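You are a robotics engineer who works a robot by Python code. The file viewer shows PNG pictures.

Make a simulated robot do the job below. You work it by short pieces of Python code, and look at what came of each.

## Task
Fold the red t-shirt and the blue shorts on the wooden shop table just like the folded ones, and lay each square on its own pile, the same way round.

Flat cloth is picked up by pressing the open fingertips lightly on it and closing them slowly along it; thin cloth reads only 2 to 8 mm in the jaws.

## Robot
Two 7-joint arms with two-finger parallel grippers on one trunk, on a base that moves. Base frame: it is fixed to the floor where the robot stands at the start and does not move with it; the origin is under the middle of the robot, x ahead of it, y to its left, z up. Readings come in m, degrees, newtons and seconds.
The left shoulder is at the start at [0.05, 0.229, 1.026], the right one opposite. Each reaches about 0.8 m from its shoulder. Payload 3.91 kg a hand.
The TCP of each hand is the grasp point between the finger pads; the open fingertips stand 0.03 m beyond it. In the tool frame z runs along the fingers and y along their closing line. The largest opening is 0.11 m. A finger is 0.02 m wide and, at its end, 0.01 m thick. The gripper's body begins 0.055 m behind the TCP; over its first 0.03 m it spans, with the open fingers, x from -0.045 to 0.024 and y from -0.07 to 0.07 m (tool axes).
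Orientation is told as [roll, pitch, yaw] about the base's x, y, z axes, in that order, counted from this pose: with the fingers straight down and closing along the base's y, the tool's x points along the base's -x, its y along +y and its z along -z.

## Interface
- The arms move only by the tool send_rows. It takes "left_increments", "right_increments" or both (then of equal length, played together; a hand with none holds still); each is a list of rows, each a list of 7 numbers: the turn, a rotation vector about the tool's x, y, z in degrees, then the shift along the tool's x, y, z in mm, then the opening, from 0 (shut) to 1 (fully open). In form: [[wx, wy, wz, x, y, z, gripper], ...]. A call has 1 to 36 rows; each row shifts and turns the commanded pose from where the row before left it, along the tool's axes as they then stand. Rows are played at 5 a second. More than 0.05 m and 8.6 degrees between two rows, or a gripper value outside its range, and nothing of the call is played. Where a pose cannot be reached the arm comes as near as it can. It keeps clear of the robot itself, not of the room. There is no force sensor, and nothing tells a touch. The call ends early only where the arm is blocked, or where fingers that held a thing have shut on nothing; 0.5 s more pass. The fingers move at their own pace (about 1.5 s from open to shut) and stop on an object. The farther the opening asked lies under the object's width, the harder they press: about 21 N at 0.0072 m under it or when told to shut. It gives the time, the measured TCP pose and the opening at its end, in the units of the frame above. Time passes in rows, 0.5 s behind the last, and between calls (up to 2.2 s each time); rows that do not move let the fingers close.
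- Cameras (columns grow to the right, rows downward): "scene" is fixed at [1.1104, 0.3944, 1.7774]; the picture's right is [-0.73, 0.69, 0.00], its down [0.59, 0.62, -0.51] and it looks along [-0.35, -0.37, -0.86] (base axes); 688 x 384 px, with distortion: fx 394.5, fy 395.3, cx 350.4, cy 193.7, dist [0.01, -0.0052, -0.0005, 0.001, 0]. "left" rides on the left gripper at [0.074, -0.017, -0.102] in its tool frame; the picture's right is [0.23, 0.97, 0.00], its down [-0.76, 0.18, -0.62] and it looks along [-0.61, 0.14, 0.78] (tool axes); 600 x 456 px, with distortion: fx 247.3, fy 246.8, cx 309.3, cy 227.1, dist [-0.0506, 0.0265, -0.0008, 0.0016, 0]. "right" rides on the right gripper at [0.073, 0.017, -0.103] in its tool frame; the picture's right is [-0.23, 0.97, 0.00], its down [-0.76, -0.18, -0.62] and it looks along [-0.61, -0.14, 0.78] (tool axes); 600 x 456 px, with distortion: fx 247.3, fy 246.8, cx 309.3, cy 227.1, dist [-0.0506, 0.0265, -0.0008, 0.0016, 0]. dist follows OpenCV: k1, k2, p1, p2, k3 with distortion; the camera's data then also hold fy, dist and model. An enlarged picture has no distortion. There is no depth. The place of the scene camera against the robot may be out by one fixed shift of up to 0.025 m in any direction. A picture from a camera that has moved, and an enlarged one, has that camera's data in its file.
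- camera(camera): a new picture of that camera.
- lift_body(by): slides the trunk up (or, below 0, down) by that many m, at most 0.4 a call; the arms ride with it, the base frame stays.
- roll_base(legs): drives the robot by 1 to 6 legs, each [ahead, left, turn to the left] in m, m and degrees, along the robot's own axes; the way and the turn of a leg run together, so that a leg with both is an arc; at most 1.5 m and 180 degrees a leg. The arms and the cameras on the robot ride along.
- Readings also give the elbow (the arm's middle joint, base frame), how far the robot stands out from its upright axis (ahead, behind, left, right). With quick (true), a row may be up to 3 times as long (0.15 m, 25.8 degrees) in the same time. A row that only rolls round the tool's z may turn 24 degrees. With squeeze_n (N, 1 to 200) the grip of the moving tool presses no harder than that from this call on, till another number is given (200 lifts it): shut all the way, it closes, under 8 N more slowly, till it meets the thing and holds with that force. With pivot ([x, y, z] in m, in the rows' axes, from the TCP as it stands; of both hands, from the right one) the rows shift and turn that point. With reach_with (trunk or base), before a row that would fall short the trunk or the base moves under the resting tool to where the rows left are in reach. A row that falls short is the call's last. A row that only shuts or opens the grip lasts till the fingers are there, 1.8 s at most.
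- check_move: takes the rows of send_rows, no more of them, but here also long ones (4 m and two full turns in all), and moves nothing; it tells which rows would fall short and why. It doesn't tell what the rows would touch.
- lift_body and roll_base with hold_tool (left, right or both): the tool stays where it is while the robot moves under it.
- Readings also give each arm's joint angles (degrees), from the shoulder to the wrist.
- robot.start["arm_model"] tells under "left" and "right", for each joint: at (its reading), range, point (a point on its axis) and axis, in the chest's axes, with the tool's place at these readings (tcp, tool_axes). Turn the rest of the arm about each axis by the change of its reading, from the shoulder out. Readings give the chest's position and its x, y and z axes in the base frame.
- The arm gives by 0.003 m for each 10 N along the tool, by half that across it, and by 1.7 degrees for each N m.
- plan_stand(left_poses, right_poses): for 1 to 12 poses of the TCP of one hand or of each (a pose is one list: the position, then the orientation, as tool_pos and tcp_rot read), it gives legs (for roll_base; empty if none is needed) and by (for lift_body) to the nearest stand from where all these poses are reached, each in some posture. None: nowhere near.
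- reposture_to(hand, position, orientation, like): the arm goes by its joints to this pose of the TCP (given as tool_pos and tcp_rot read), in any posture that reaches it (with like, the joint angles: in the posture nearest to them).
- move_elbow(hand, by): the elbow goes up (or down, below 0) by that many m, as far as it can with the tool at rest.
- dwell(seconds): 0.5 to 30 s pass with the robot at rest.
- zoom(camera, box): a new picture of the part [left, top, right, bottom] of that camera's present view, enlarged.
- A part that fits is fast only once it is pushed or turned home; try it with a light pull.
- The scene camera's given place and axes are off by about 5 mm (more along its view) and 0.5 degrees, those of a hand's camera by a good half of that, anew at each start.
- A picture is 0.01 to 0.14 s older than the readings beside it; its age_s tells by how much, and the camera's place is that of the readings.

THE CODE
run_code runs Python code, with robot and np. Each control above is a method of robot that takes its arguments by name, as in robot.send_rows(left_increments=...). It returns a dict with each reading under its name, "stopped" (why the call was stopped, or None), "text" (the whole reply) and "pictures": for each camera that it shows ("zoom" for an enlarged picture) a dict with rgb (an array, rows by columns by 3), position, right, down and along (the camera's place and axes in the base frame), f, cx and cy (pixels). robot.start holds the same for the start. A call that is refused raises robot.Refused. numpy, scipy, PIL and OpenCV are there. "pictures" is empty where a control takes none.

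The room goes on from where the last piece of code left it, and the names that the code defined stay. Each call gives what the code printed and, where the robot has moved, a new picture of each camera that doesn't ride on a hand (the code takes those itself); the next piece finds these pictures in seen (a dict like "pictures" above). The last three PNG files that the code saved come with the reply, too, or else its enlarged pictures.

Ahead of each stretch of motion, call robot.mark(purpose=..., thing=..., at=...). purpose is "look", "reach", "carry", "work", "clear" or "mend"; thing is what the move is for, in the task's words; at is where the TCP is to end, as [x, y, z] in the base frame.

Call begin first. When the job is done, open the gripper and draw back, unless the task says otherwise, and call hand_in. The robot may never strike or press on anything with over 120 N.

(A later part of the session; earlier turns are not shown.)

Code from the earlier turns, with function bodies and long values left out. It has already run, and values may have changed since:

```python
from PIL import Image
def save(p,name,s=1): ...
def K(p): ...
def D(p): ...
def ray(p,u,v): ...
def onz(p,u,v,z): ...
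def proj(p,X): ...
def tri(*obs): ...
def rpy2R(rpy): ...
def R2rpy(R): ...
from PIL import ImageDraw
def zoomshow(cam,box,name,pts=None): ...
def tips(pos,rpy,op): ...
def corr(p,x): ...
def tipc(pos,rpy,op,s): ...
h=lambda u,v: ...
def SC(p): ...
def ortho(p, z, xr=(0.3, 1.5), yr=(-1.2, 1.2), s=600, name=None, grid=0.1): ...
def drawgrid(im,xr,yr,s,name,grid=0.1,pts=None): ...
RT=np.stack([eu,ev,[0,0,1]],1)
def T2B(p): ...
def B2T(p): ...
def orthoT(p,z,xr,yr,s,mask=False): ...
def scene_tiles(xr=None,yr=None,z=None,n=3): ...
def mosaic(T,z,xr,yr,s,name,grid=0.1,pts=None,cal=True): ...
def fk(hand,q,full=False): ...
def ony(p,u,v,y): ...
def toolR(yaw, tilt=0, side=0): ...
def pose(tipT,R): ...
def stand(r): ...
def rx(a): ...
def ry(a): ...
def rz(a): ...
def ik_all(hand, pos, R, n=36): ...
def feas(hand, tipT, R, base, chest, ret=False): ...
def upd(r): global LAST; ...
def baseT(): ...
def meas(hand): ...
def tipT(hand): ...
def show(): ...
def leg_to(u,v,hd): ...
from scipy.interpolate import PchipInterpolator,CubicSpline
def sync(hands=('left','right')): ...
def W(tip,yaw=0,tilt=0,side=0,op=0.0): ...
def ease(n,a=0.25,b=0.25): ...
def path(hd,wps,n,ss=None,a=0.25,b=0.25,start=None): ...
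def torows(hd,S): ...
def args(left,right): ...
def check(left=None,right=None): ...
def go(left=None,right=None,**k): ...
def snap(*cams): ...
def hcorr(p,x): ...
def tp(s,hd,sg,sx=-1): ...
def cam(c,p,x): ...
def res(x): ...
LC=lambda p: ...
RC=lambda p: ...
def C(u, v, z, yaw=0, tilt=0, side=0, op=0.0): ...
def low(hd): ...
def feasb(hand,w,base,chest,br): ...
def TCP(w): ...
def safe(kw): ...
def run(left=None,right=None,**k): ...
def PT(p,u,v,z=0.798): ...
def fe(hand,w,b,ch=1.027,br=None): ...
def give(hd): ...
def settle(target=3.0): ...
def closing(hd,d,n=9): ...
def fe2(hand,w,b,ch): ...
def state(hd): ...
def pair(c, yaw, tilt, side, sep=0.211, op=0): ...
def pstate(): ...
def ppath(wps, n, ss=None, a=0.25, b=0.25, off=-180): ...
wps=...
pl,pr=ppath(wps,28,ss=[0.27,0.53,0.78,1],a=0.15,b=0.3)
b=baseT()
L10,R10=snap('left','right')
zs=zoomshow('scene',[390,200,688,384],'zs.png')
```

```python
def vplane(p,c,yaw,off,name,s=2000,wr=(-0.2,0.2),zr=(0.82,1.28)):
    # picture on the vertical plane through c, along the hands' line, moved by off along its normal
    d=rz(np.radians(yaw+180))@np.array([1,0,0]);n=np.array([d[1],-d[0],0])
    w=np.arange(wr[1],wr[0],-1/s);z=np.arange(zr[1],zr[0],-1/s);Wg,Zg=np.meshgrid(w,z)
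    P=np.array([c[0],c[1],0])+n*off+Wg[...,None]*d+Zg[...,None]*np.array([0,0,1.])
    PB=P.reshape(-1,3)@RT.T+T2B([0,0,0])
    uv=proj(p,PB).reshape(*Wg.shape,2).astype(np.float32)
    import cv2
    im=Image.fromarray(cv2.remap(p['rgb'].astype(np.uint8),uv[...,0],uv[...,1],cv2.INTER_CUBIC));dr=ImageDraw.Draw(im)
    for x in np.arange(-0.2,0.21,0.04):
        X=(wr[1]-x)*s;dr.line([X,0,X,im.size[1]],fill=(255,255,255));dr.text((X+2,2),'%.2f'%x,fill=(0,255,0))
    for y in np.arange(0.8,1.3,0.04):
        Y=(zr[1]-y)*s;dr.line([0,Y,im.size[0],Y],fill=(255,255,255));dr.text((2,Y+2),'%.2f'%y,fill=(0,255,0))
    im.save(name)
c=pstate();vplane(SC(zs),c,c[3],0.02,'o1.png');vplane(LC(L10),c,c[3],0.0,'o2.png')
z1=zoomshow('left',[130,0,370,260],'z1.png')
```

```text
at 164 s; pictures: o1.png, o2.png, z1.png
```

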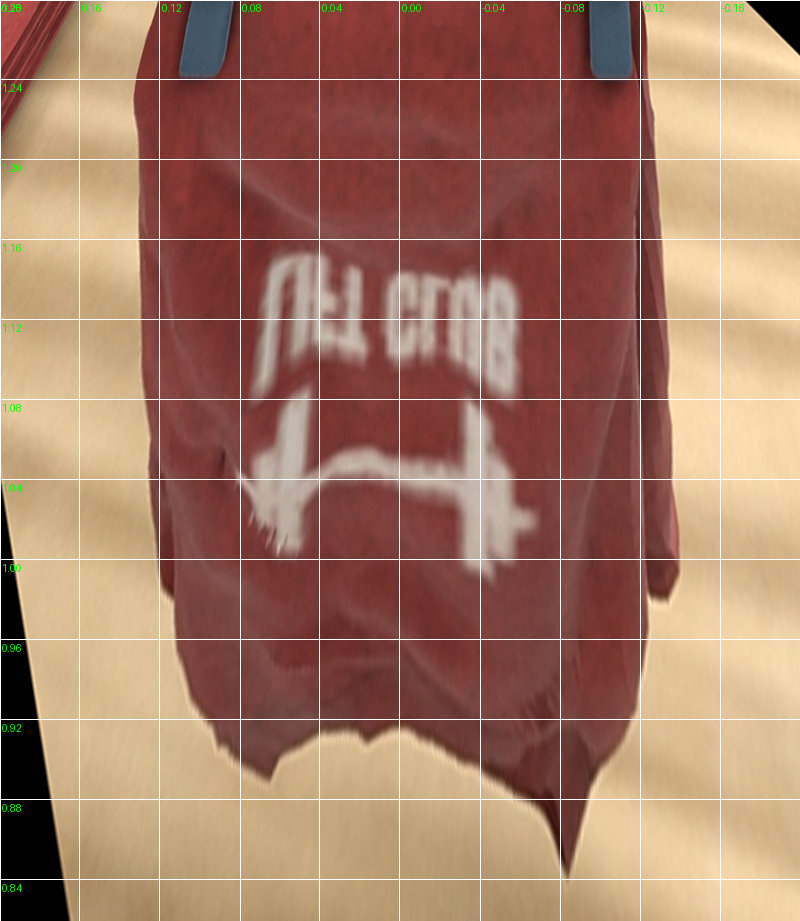

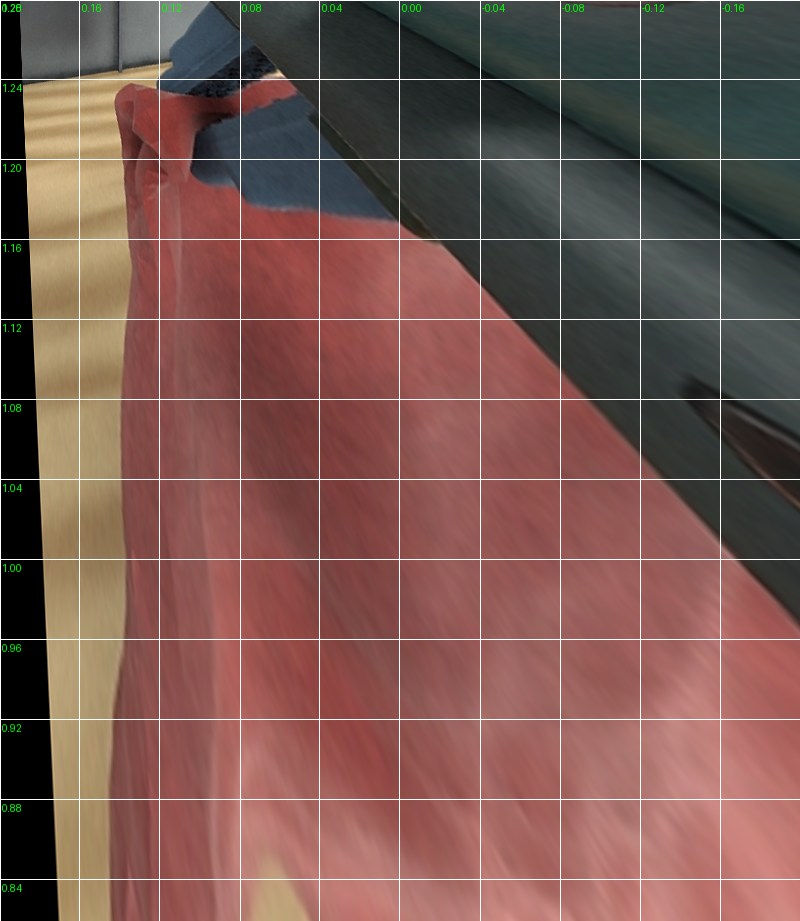

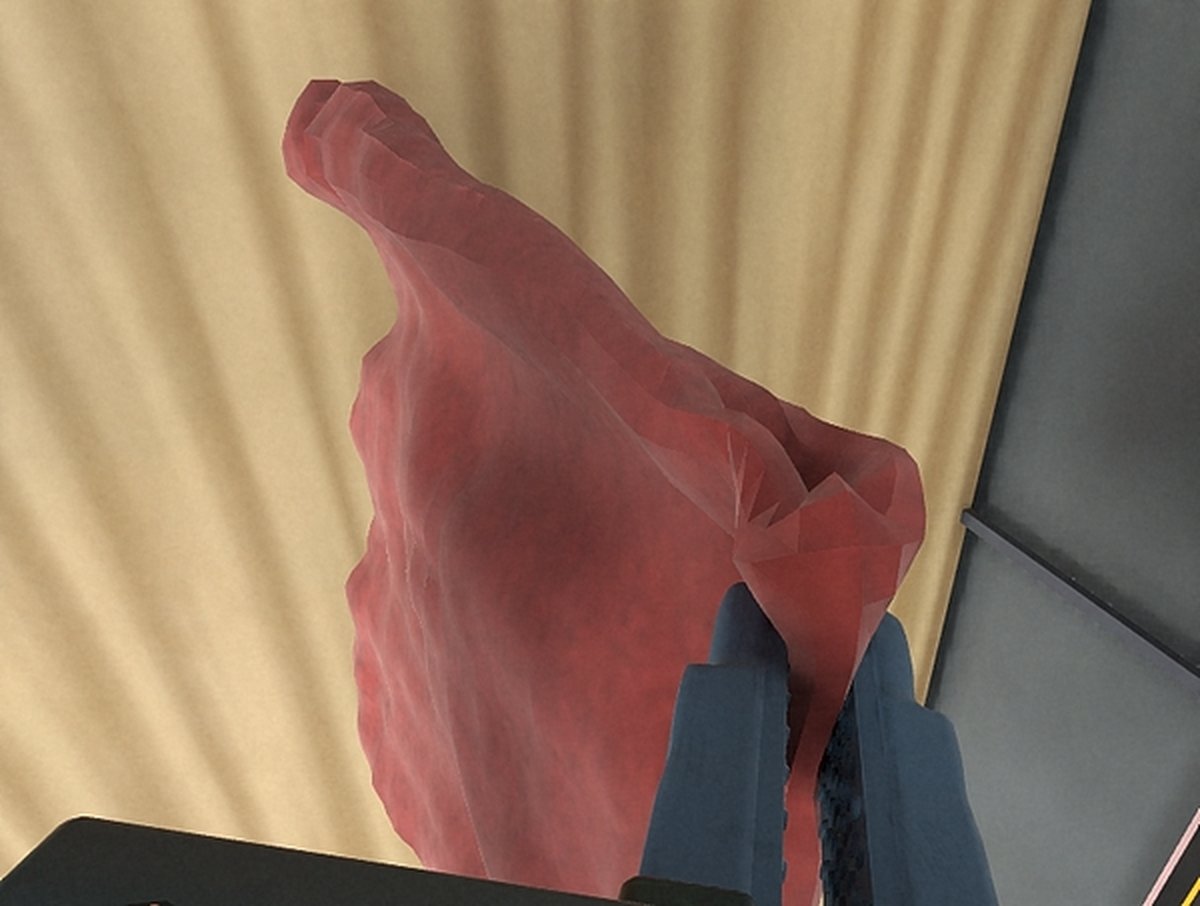

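```python
for a,b_ in [((RC(R10),*h(412,320)),(SC(zs),*h(130,335))),((LC(L10),*h(335,52)),(SC(zs),*h(618,657))),((LC(L10),*h(360,48)),(SC(zs),*h(618,657))),((LC(L10),*h(360,48)),(SC(zs),*h(520,655)))]:
    X,e=tri(a,b_);print(np.round(B2T(X),3),np.round(e,4))
print(leg_to(0.30,0.60,0))
```

```text
[ 0.866 -0.067  0.862] [0.0114 0.0114]
[0.922 0.228 0.865] [0.0044 0.0044]
[0.931 0.228 0.882] [0.0019 0.0019]
[0.935 0.212 0.799] [0.0129 0.0129]
[-0.0423, 0.4571, 9.96]
at 164 s; pictures: none, as the robot has not moved
```

```python
robot.mark(purpose='carry',thing='red t-shirt',at=[float(x) for x in TCP(W([0.922,0.754,1.22],-90,0,30))])
upd(robot.roll_base(legs=[leg_to(0.305,0.602,0)]));sync();show()
L11,R11=snap('left','right')
mosaic([LC(L11)],0.848,(0.6,1.15),(0.42,0.9),1800,'o1.png',0.02,cal=False)
```

```text
t 168.8 stopped None base [0.304 0.6   0.041] chest [0.0793, 0.6738, 1.1997] out [0.63, 0.3, 0.42, 0.35]
  left tip [0.9246 0.758  1.2186] yaw/tilt/side [-90.2  -0.1  30. ] open 0.0078 q [114.9, 27.7, -90.5, 74.4, 86.5, -85.9, -43.5] el [0.61 0.96 1.32]
  right tip [0.924  0.5451 1.2212] yaw/tilt/side [-90.1  -0.2  29.9] open 0.0083 q [125.7, 12.8, -109.1, 66.9, -77.5, 75.9, -38.1] el [0.61 0.33 1.37]
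at 169 s; pictures: scene, l.png, r.png, o1.png
```

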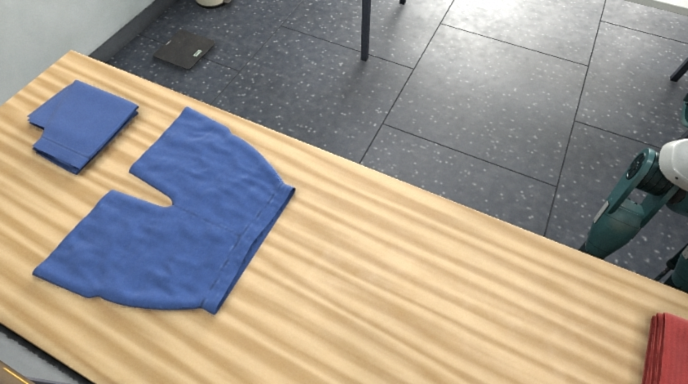

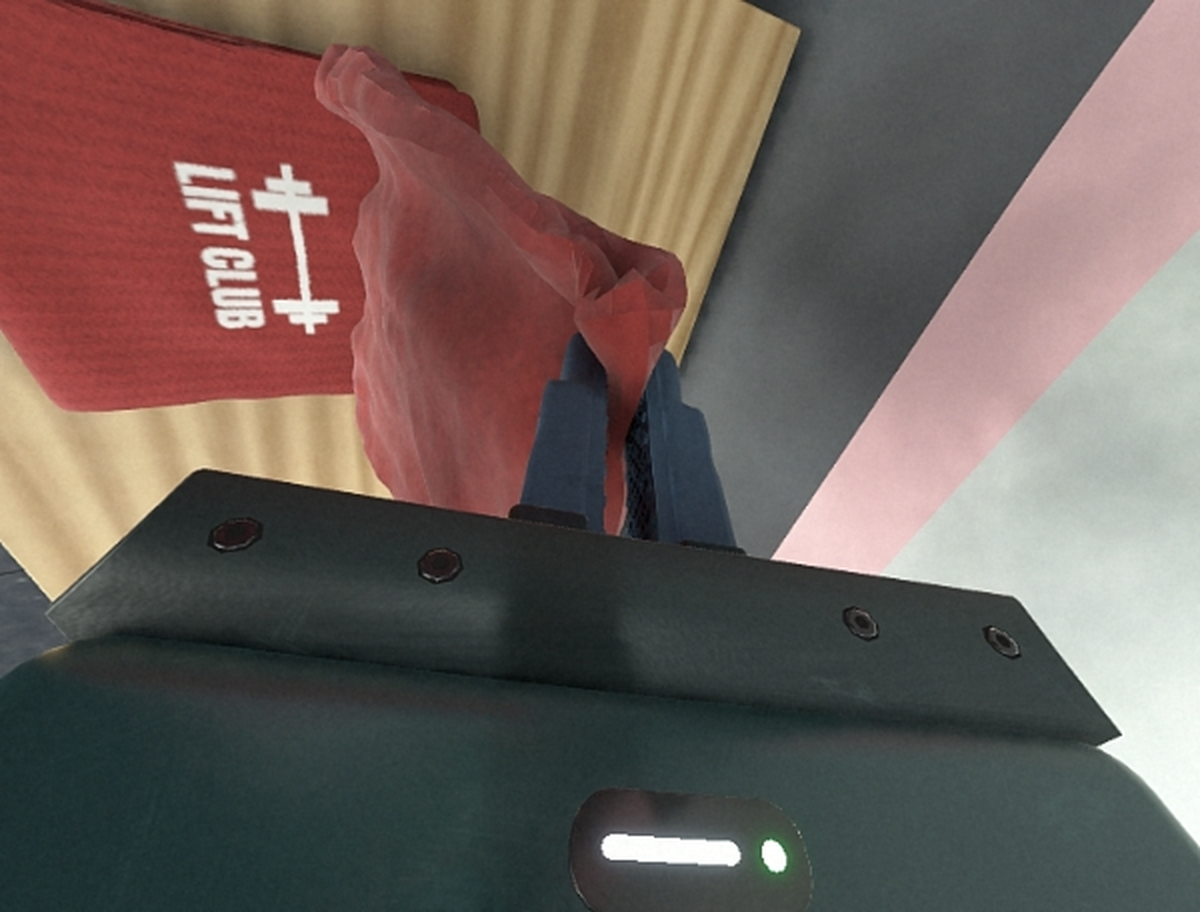

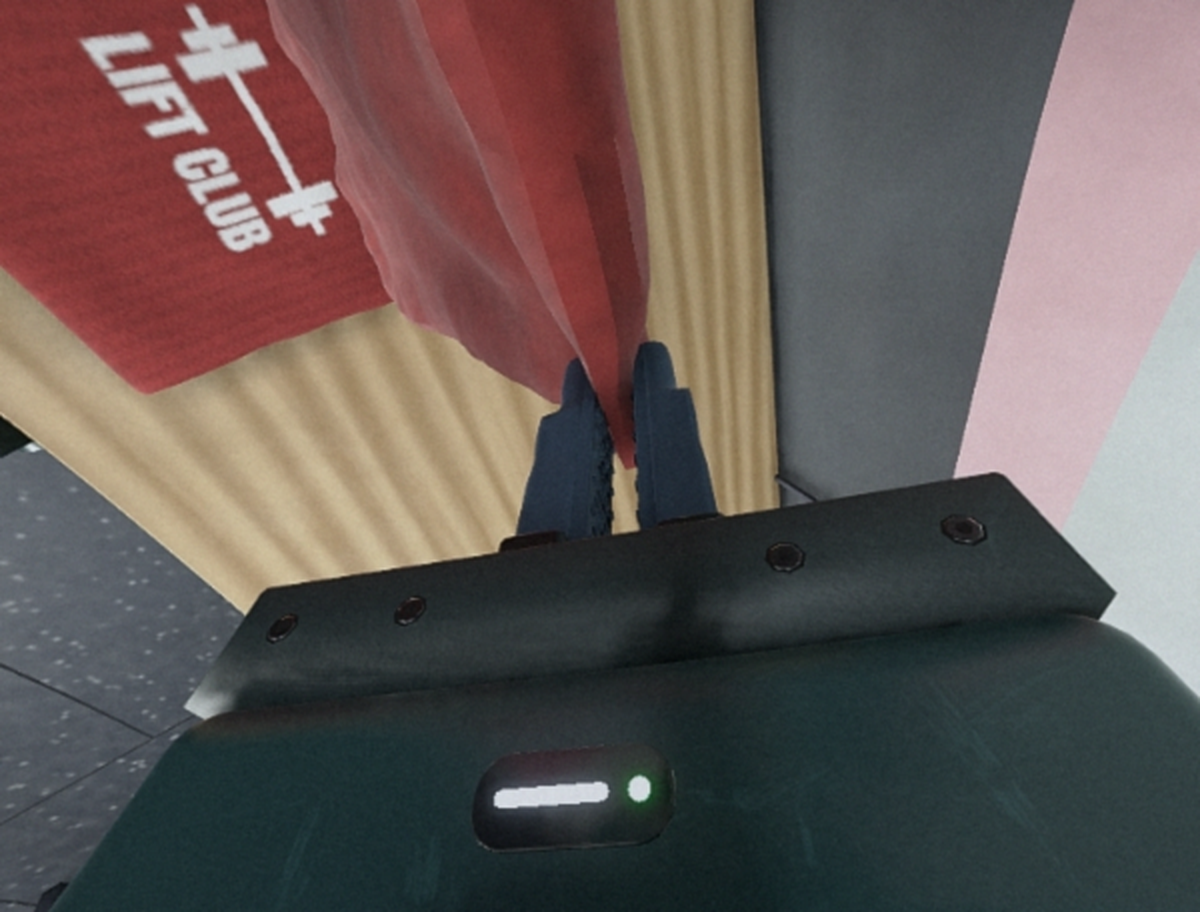

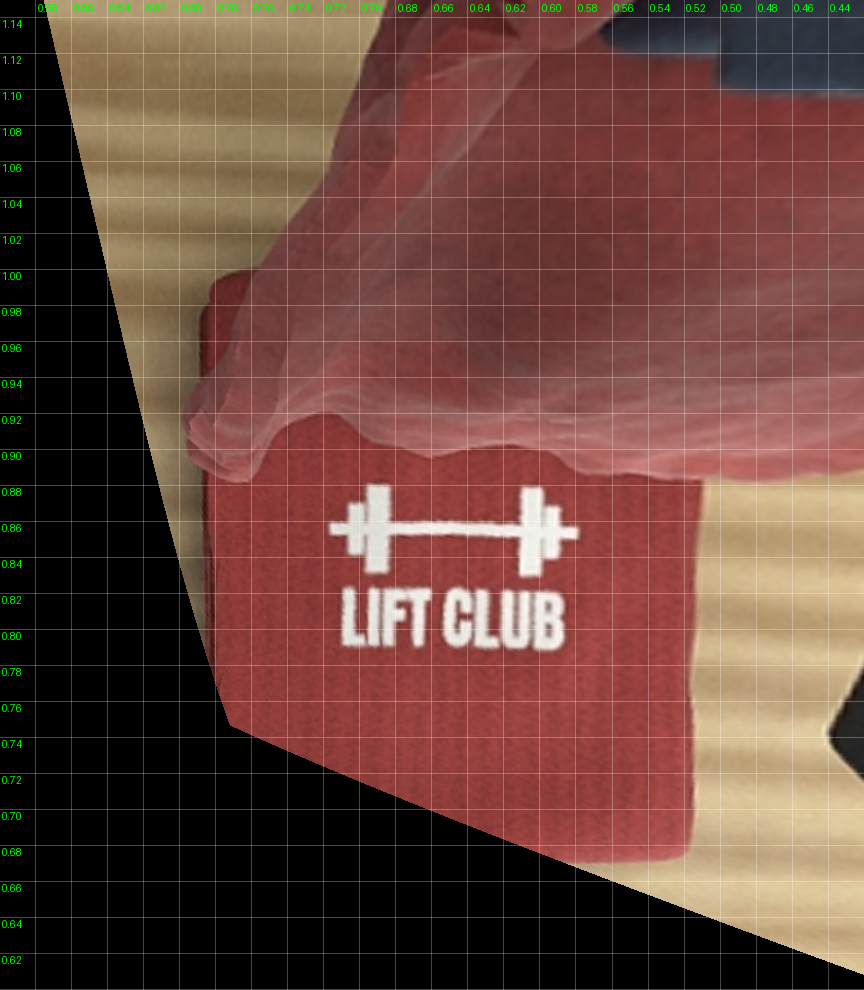

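```python
for a,b_ in [((287,166),(190,7)),((311,334),(323,233)),((176,163),(81,40)),((68,411),(148,393))]:
    X,e=tri((LC(L11),*h(*a)),(RC(R11),*h(*b_)));print(np.round(B2T(X),4),np.round(e,4))
mosaic([RC(R11)],0.848,(0.6,1.15),(0.42,0.9),1800,'o2.png',0.02,cal=False)
print(PT(RC(R11),148,393,0.845),PT(RC(R11),0,268,0.845),PT(RC(R11),390,302,0.845))
```

```text
[0.8565 0.7128 0.836 ] [0.0011 0.0011]
[0.8557 0.5705 0.8335] [0.0011 0.0011]
[0.7905 0.7056 0.8341] [0.0006 0.0006]
[0.6688 0.5021 0.8244] [0. 0.]
[0.6768 0.5067 0.845 ] [0.668  0.6091 0.845 ] [0.8791 0.5023 0.845 ]
at 169 s; pictures: o2.png
```

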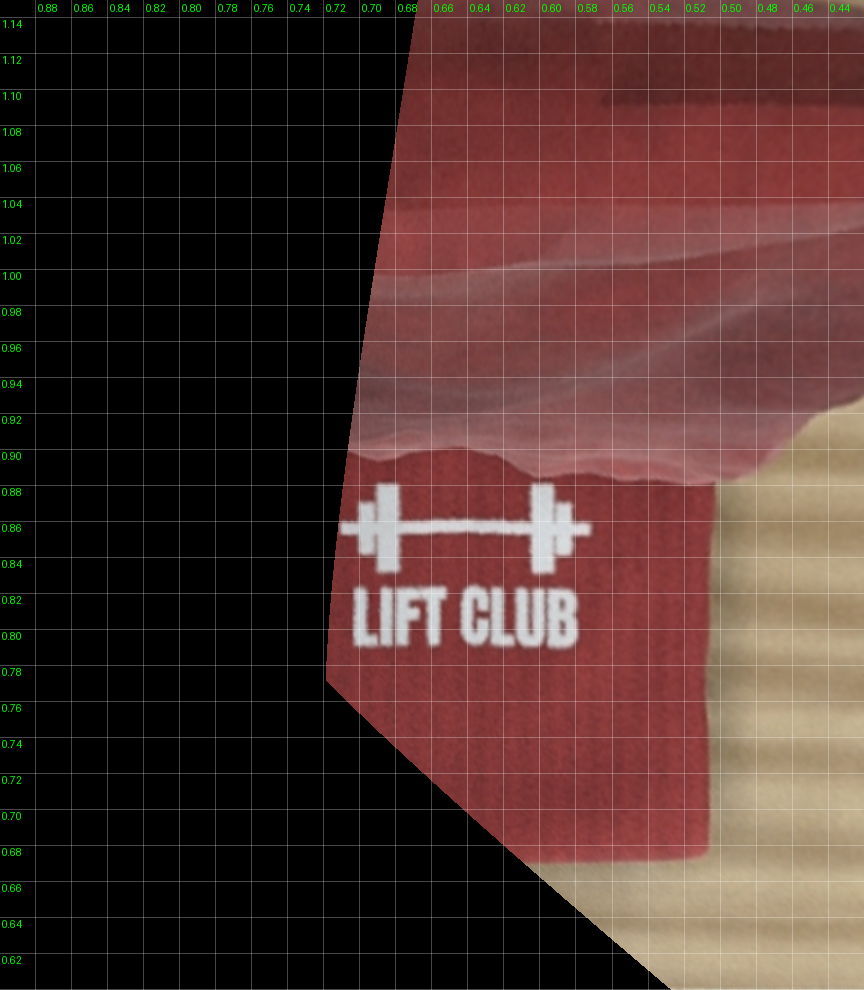

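```python
V=0.645
wps=[(0.995,V,1.213,-90,0,46,0.213,0),(1.035,V,1.192,-90,0,55,0.213,0),(1.015,V,1.163,-90,0,55,0.213,0),(0.95,V,1.115,-90,0,50,0.213,0),(0.87,V,1.04,-90,0,44,0.213,0)]
pl,pr=ppath(wps,26,ss=[0.22,0.42,0.56,0.75,1],a=0.15,b=0.1)
b=baseT();print([ (fe('left',x,b,1.2),fe('right',y,b,1.2)) for x,y in zip(pl[::2],pr[::2])])
_=check(pl,pr)
for w in [(0.79,V,0.955,42),(0.73,V,0.885,42),(0.692,V,0.855,42),(0.692,V,0.855,35),(0.665,V,0.87,36),(0.65,V,0.89,25),(0.66,V,0.95,10),(0.7,V,1.0,5)]:
    l,r=pair(w[:3],-90,0,w[3],0.213);print(w,fe2('left',l,b,1.2),fe2('right',r,b,1.2))
```

```text
[(37, 35), (42, 35), (42, 36), (46, 36), (49, 36), (49, 35), (50, 37), (51, 39), (51, 38), (48, 39), (42, 38), (36, 37), (31, 36)]
left_increments 26 max deg 3.2 mm 19.1
right_increments 26 max deg 3.2 mm 19.0
every row is in reach
(0.79, 0.645, 0.955, 42) (17, [31, 31, -41, 127, 15, -97, -40]) (24, [98, 24, -115, 119, -137, 76, 18])
(0.73, 0.645, 0.885, 42) (12, [2, 19, -29, 132, -6, -88, -56]) (15, [93, 18, -126, 124, -148, 80, 35])
(0.692, 0.645, 0.855, 42) (9, [-16, 4, -20, 134, -15, -78, -72]) (12, [93, 10, -134, 126, -151, 82, 47])
(0.692, 0.645, 0.855, 35) (10, [-3, 20, -30, 133, -4, -91, -55]) (18, [90, 17, -127, 125, -145, 79, 36])
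(0.665, 0.645, 0.87, 36) (4, [-11, 13, -26, 139, -11, -92, -63]) (13, [83, 20, -119, 131, -149, 90, 32])
(0.65, 0.645, 0.89, 25) (3, [9, 27, -36, 141, 12, -111, -42]) (12, [62, 28, -91, 132, -142, 101, 9])
(0.66, 0.645, 0.95, 10) (11, [66, 47, -72, 133, 68, -99, -9]) (18, [87, 29, -94, 125, -105, 89, 7])
(0.7, 0.645, 1.0, 5) (23, [100, 45, -98, 121, 91, -84, -15]) (30, [103, 28, -101, 114, -86, 81, -5])
at 169 s; pictures: scene
```

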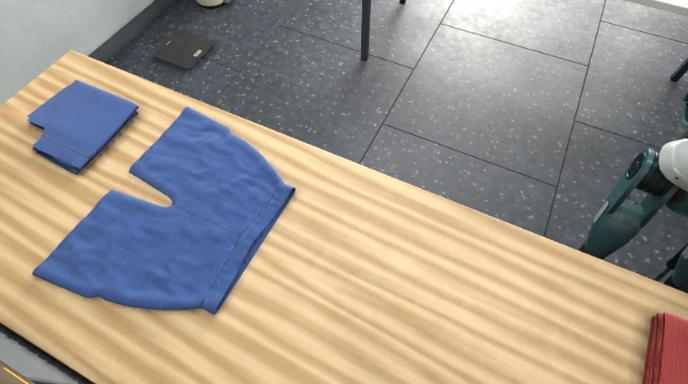

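```python
robot.mark(purpose='carry',thing='red t-shirt',at=[float(x) for x in TCP(W([0.692,0.751,0.855],-90,0,40))])
run(pl,pr)
L12,R12=snap('left','right')
mosaic([LC(L12)],0.85,(0.7,1.15),(0.42,0.9),1800,'o1.png',0.02,cal=False)
```

```text
left_increments 26 max deg 3.2 mm 19.1
right_increments 26 max deg 3.2 mm 19.0
every row is in reach
t 175.0 stopped None base [0.304 0.6   0.041] chest [0.0789, 0.6734, 1.2001] out [0.58, 0.3, 0.48, 0.38]
  left tip [0.8695 0.7506 1.0386] yaw/tilt/side [-90.3   0.1  44.3] open 0.0078 q [99.5, 41.4, -102.0, 113.1, 50.1, -70.4, -8.6] el [0.6  1.03 1.24]
  right tip [0.8695 0.5383 1.0411] yaw/tilt/side [-90.    0.1  44.1] open 0.0083 q [119.6, 19.6, -124.8, 107.2, -118.7, 58.6, 10.3] el [0.62 0.29 1.34]
   left meas-cmd mm [-0.6 -0.7 -0.2]
   right meas-cmd mm [-0.6 -0.2 -0.3]
at 176 s; pictures: scene, l.png, r.png, o1.png
```

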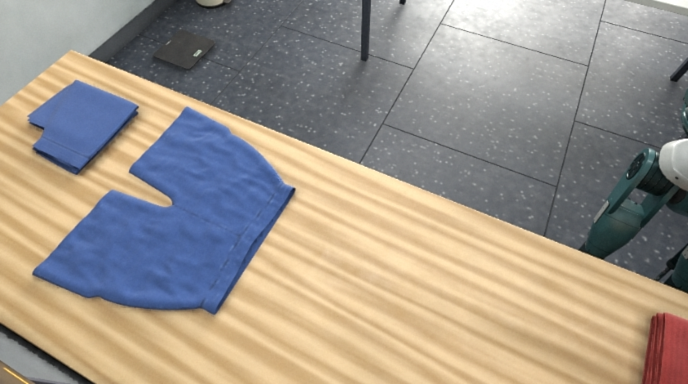

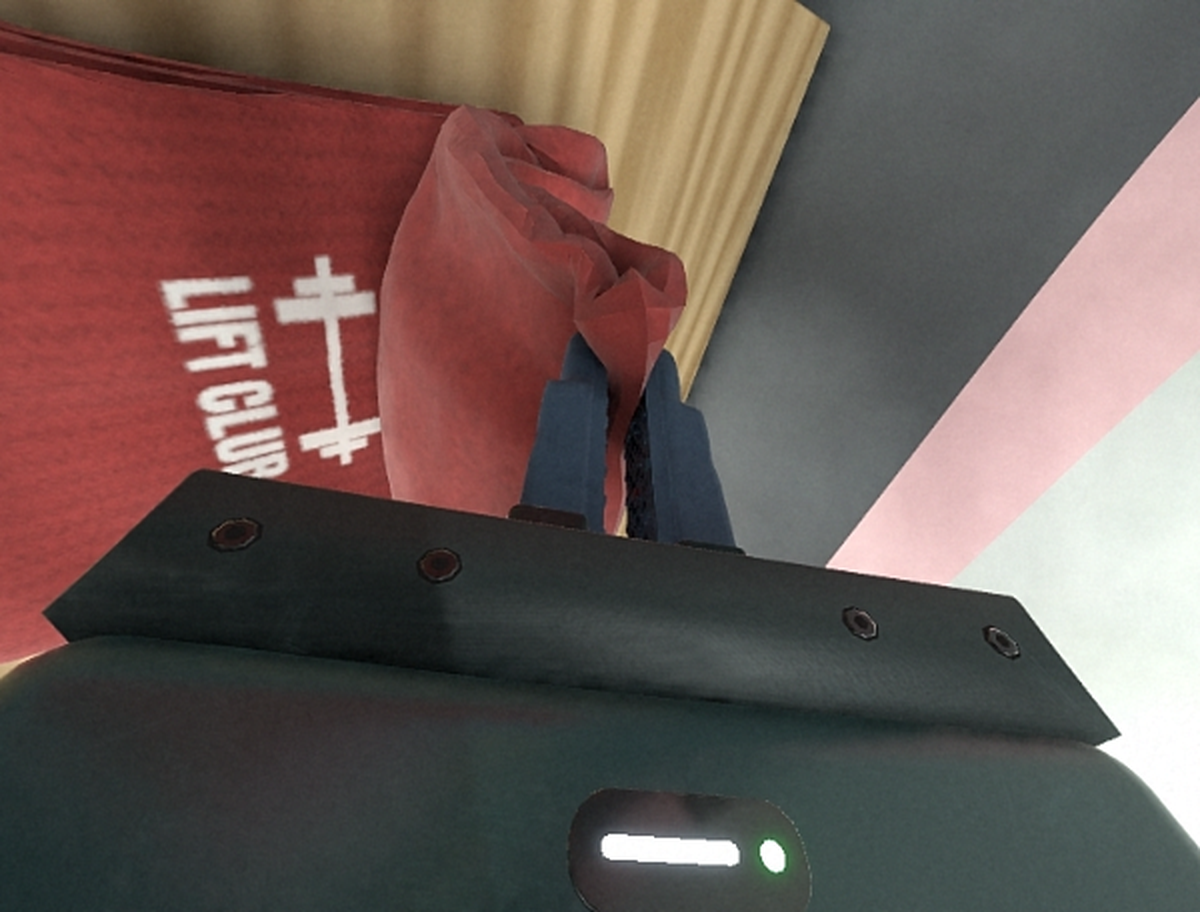

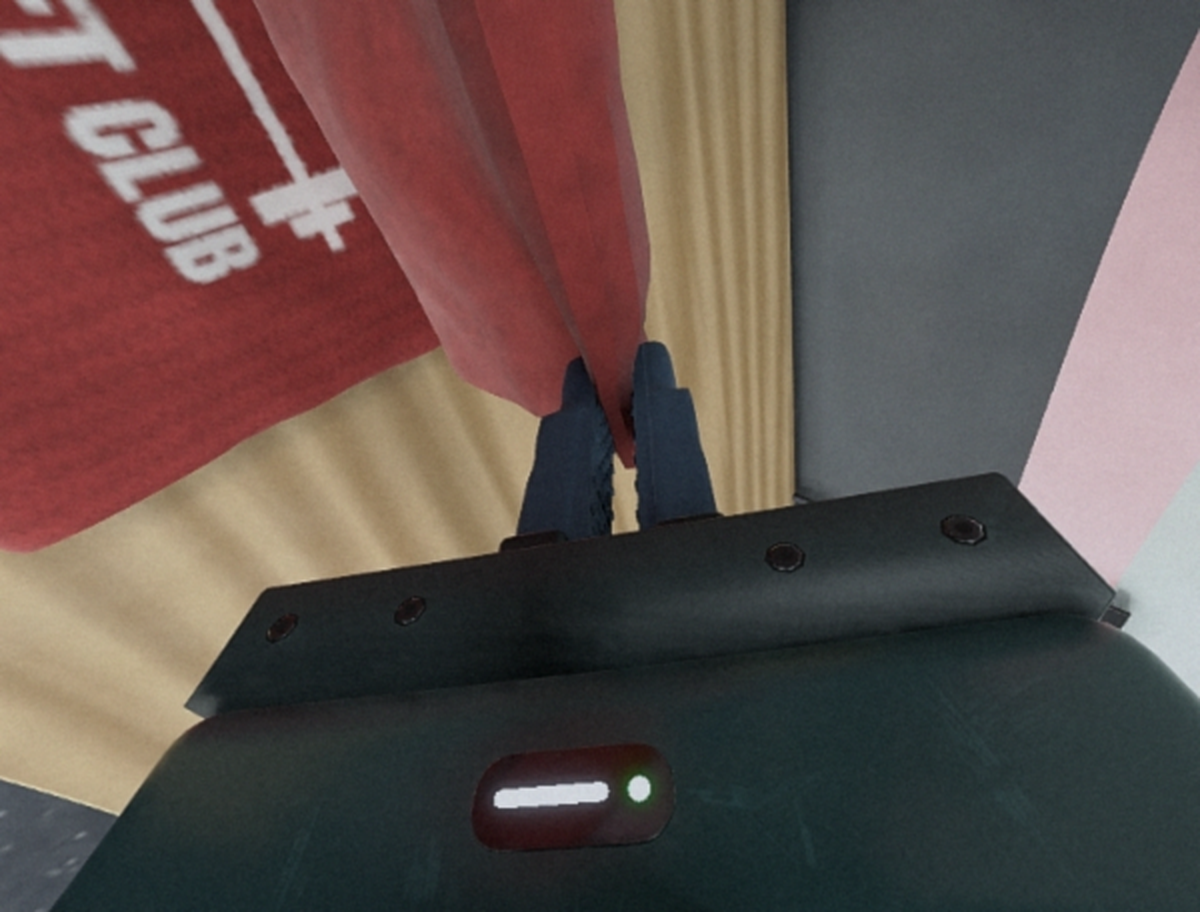

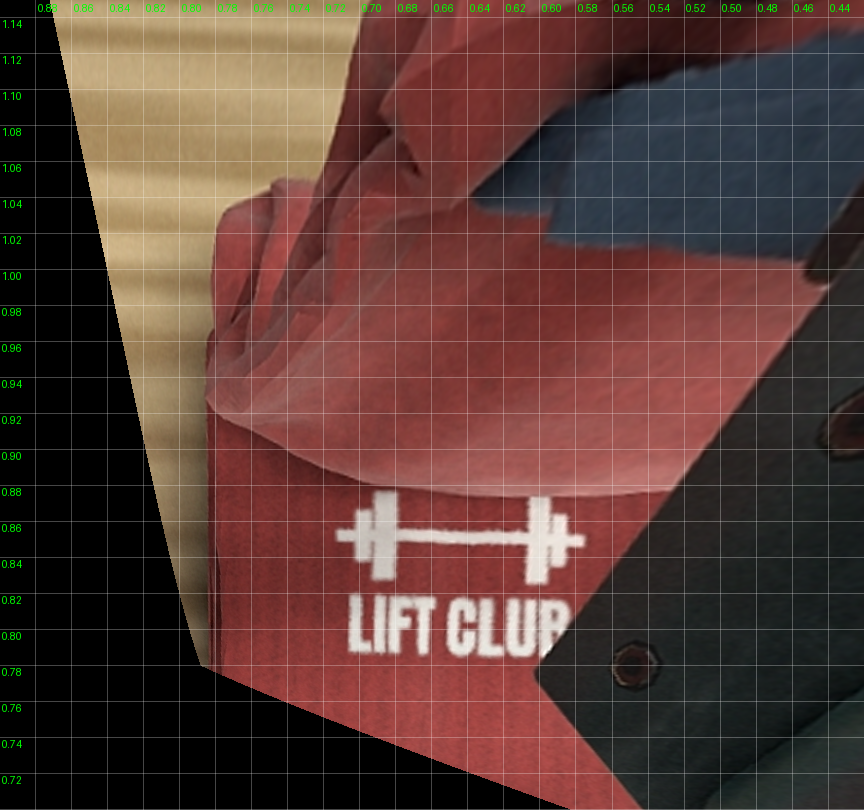

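```python
wps=[(0.79,V,0.955,-90,0,42,0.213,0),(0.732,V,0.888,-90,0,40,0.213,0),(0.696,V,0.857,-90,0,38,0.213,0)]
pl,pr=ppath(wps,18,ss=[0.42,0.76,1],a=0.15,b=0.35)
run(pl,pr);print(give('left'),give('right'))
L13,R13=snap('left','right')
zs=zoomshow('scene',[568,264,688,384],'zs.png')
```

```text
left_increments 18 max deg 0.5 mm 18.8
right_increments 18 max deg 0.5 mm 18.8
every row is in reach
t 179.8 stopped None base [0.304 0.6   0.041] chest [0.0785, 0.6733, 1.2001] out [0.42, 0.3, 0.5, 0.34]
  left tip [0.6983 0.75   0.8601] yaw/tilt/side [-90.1   0.2  39.1] open 0.0091 q [76.2, 42.7, -117.4, 133.5, 16.7, -81.2, 18.0] el [0.59 1.03 1.13]
  right tip [0.6979 0.5388 0.8611] yaw/tilt/side [-90.1  -0.1  39.2] open 0.0091 q [96.8, 11.1, -134.7, 126.7, -147.2, 77.3, 46.6] el [0.66 0.33 1.22]
   left meas-cmd mm [ 1.8 -1.4  4. ]
   right meas-cmd mm [1.5 0.3 2.4]
4.046666650529107 2.3726881330674576
at 181 s; pictures: scene, l.png, r.png, zs.png
```

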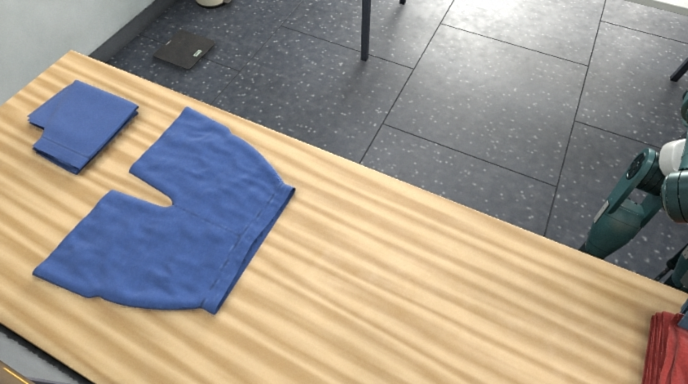

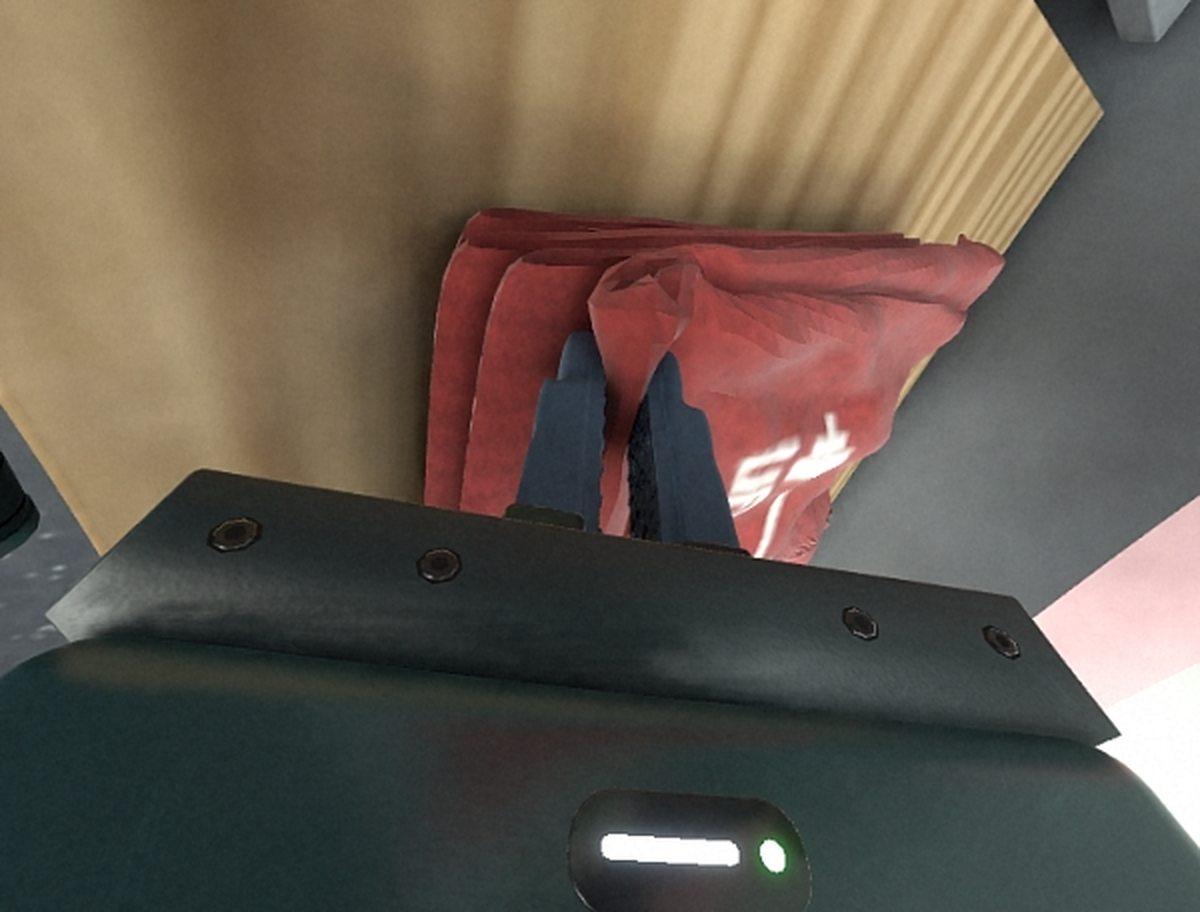

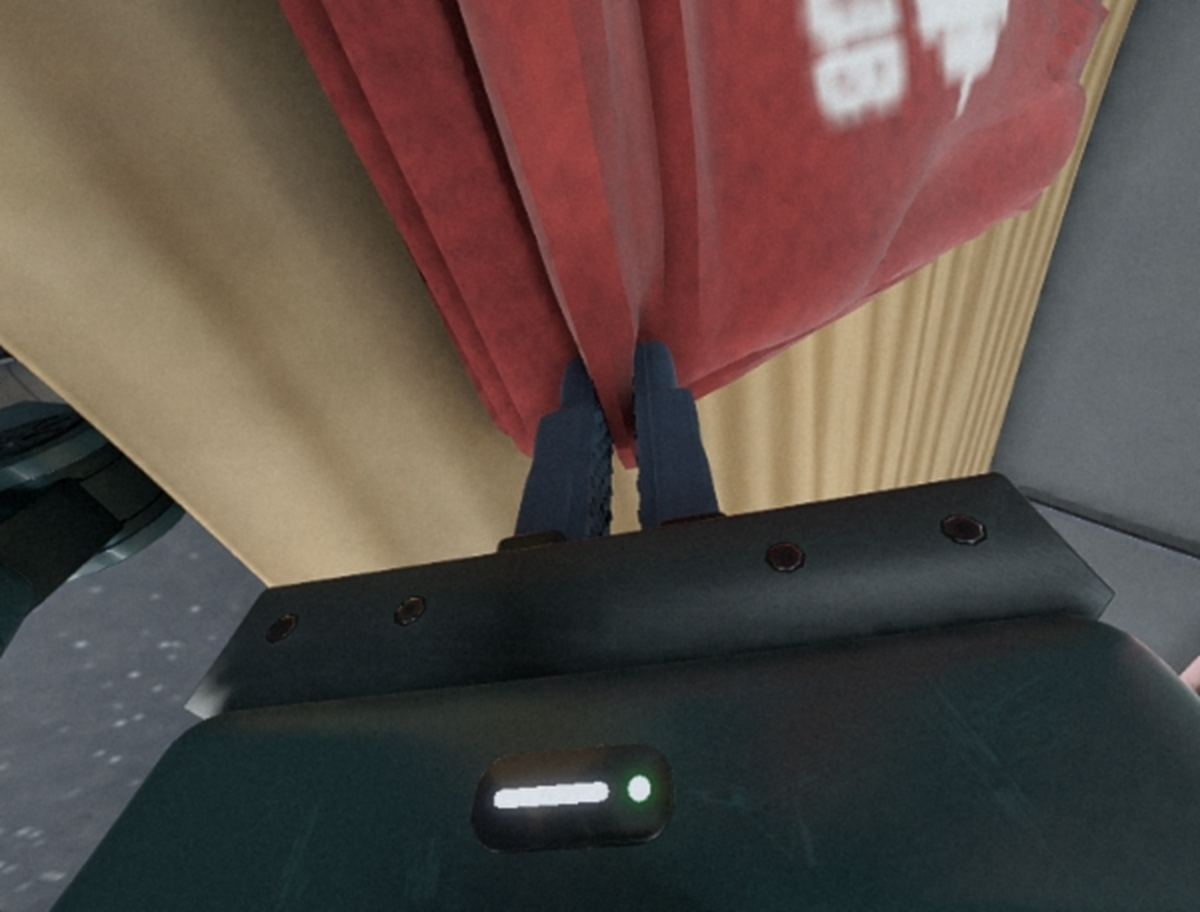

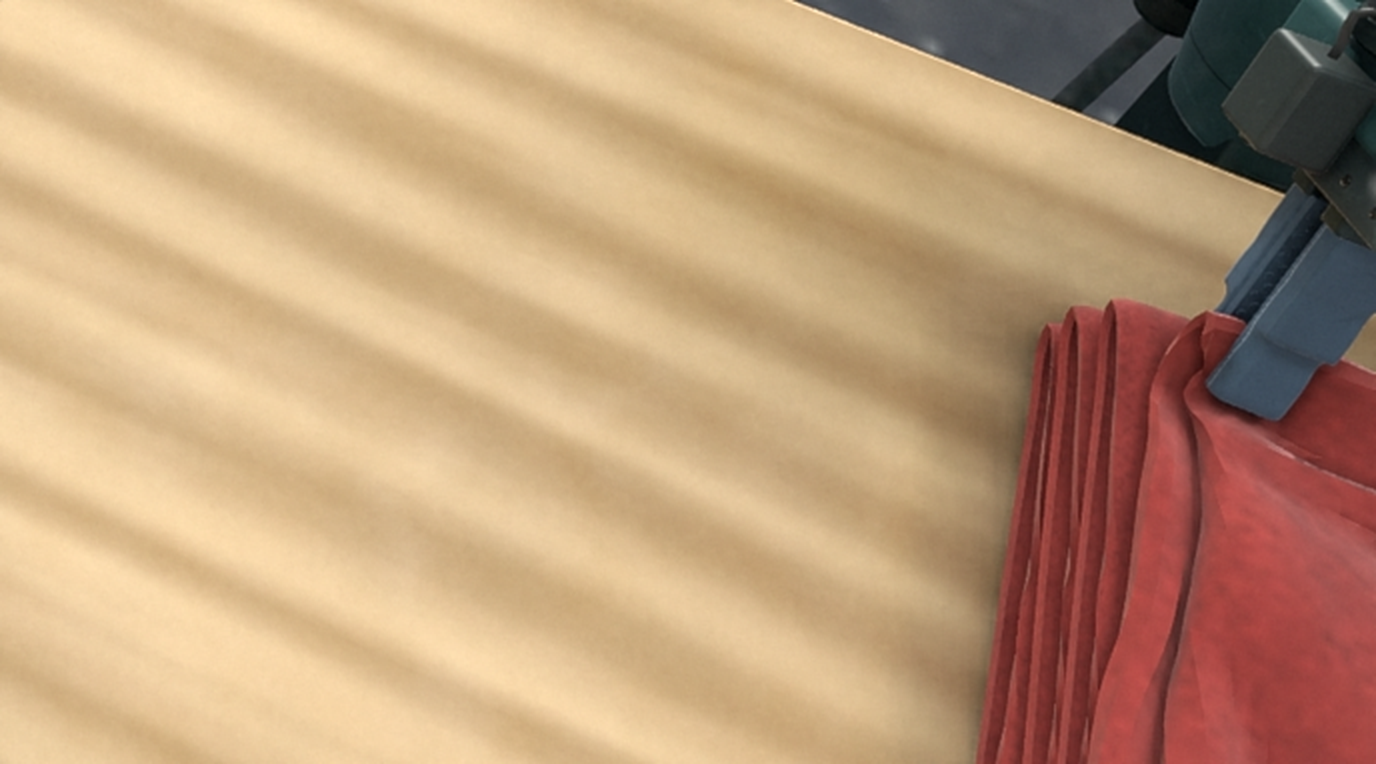

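```python
for z in(0.845,0.86):
    print(z,'L far-left',PT(LC(L13),1003,260,z),'shoulder',PT(LC(L13),963,322,z),'collar tip',PT(LC(L13),888,440,z),'pile nose',PT(LC(L13),520,258,z),PT(LC(L13),465,510,z))
    print(z,'R far-right',PT(RC(R13),1040,205,z),PT(RC(R13),1085,100,z),PT(RC(R13),1105,15,z),'edge',PT(RC(R13),860,303,z),PT(RC(R13),700,395,z))
for a,b_ in [((1003,260),(607,190))]:
    X,e=tri((LC(L13),*h(*a)),(LC(L12),*h(*b_)));print(np.round(B2T(X),4),np.round(e,4))
mosaic([LC(L13)],0.858,(0.6,1.15),(0.42,0.9),1800,'o1.png',0.02,cal=False)
mosaic([RC(R13)],0.858,(0.6,1.15),(0.42,0.9),1800,'o2.png',0.02,cal=False)
z1=zoomshow('left',[330,90,530,290],'z1.png')
```

```text
0.845 L far-left [1.1197 0.7681 0.845 ] shoulder [1.131 0.712 0.845] collar tip [1.1632 0.5653 0.845 ] pile nose [0.671  0.7769 0.845 ] [0.6599 0.6932 0.845 ]
0.845 R far-right [1.1058 0.4619 0.845 ] [1.1338 0.5203 0.845 ] [1.1161 0.5657 0.845 ] edge [0.8611 0.489  0.845 ] [0.7425 0.4999 0.845 ]
0.86 L far-left [1.0459 0.7753 0.86  ] shoulder [1.0555 0.7273 0.86  ] collar tip [1.0831 0.6016 0.86  ] pile nose [0.6615 0.7829 0.86  ] [0.652  0.7112 0.86  ]
0.86 R far-right [1.0504 0.4792 0.86  ] [1.0751 0.5308 0.86  ] [1.0594 0.571  0.86  ] edge [0.834  0.5031 0.86  ] [0.7291 0.5127 0.86  ]
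[1.0243 0.7653 0.8668] [0.0124 0.0124]
at 181 s; pictures: o1.png, o2.png, z1.png
```

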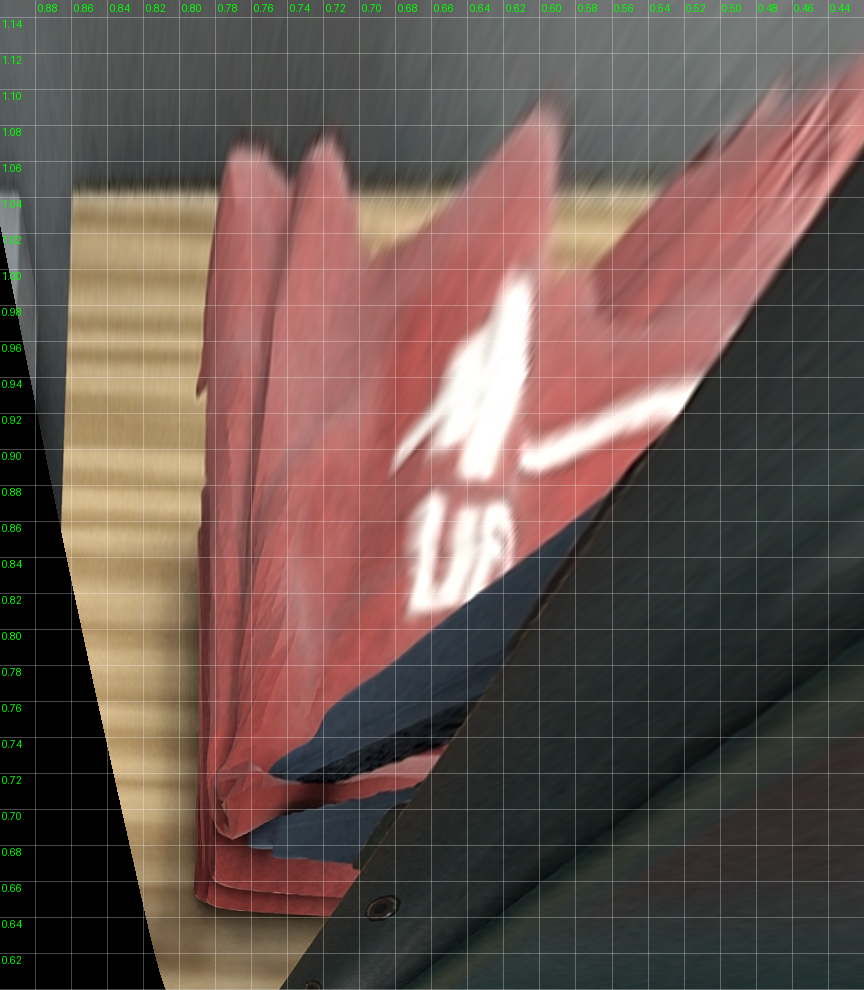

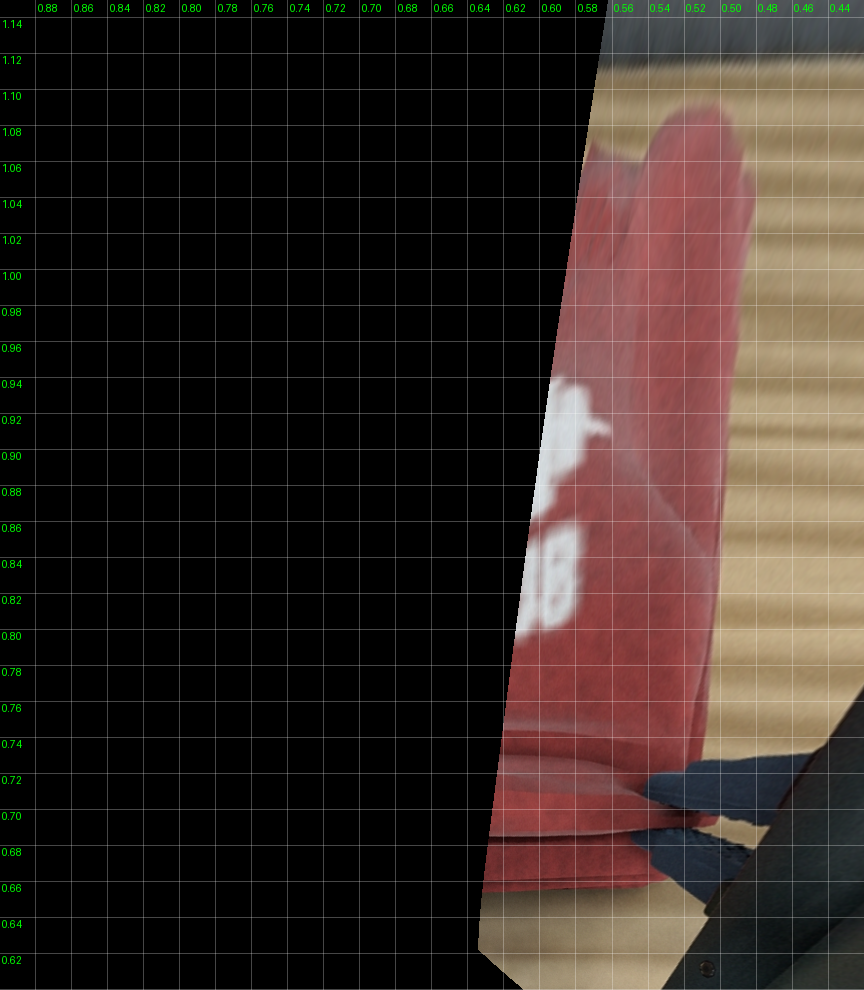

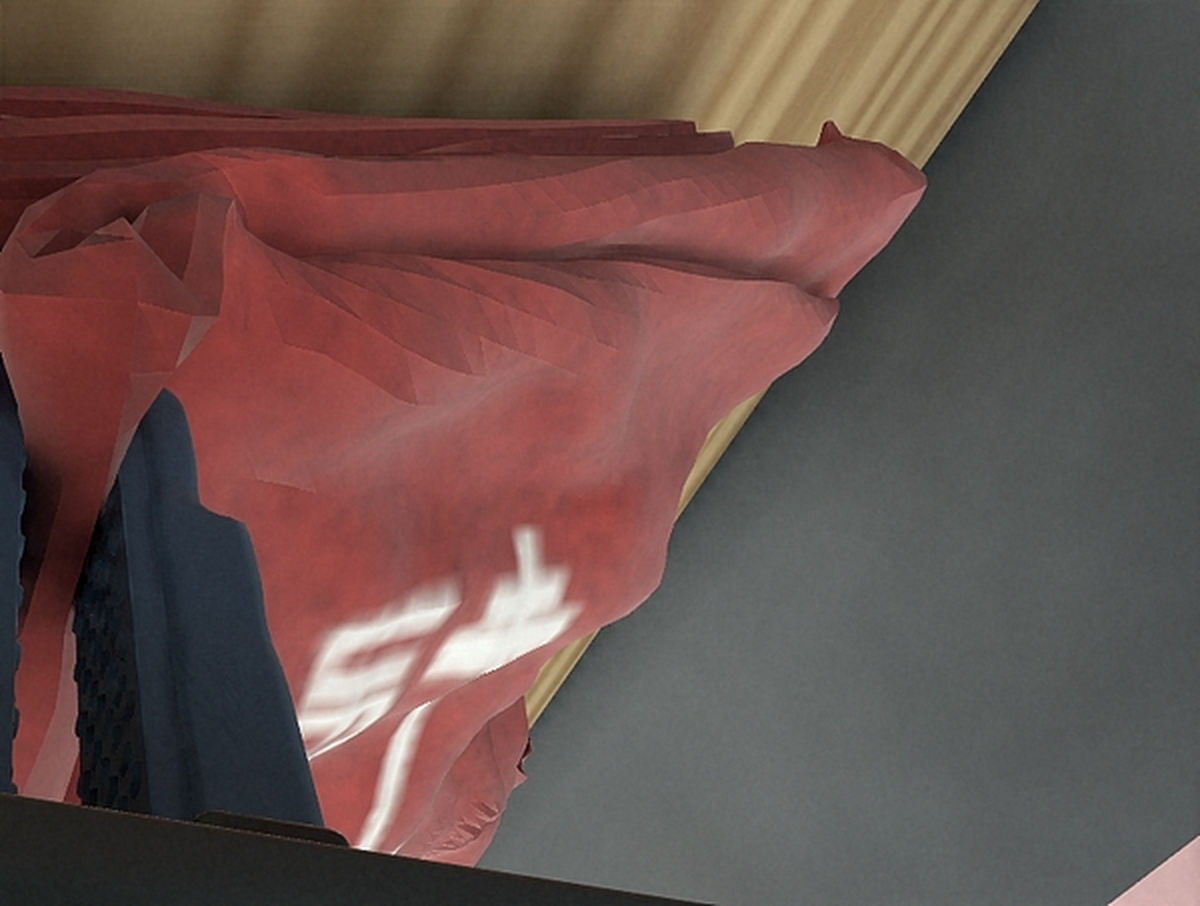

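```python
wps=[(0.683,V,0.862,-90,0,37,0.214,0),(0.682,V,0.869,-90,0,36,0.214,0.03),(0.660,V,0.884,-90,0,27,0.214,0.036),(0.657,V,0.93,-90,0,14,0.214,0.04),(0.73,V,1.03,-90,0,10,0.214,0.04)]
pl,pr=ppath(wps,24,ss=[0.14,0.36,0.54,0.72,1],a=0.1,b=0.2)
b=baseT();print([ (fe('left',x,b,1.2),fe('right',y,b,1.2)) for x,y in zip(pl[::2],pr[::2])])
_=check(pl,pr)
```

```text
[(10, 15), (8, 16), (8, 15), (7, 15), (7, 15), (5, 13), (5, 13), (7, 15), (8, 16), (12, 20), (19, 27), (25, 32)]
left_increments 24 max deg 4.0 mm 22.3
right_increments 24 max deg 4.0 mm 22.3
every row is in reach
at 181 s; pictures: scene
```

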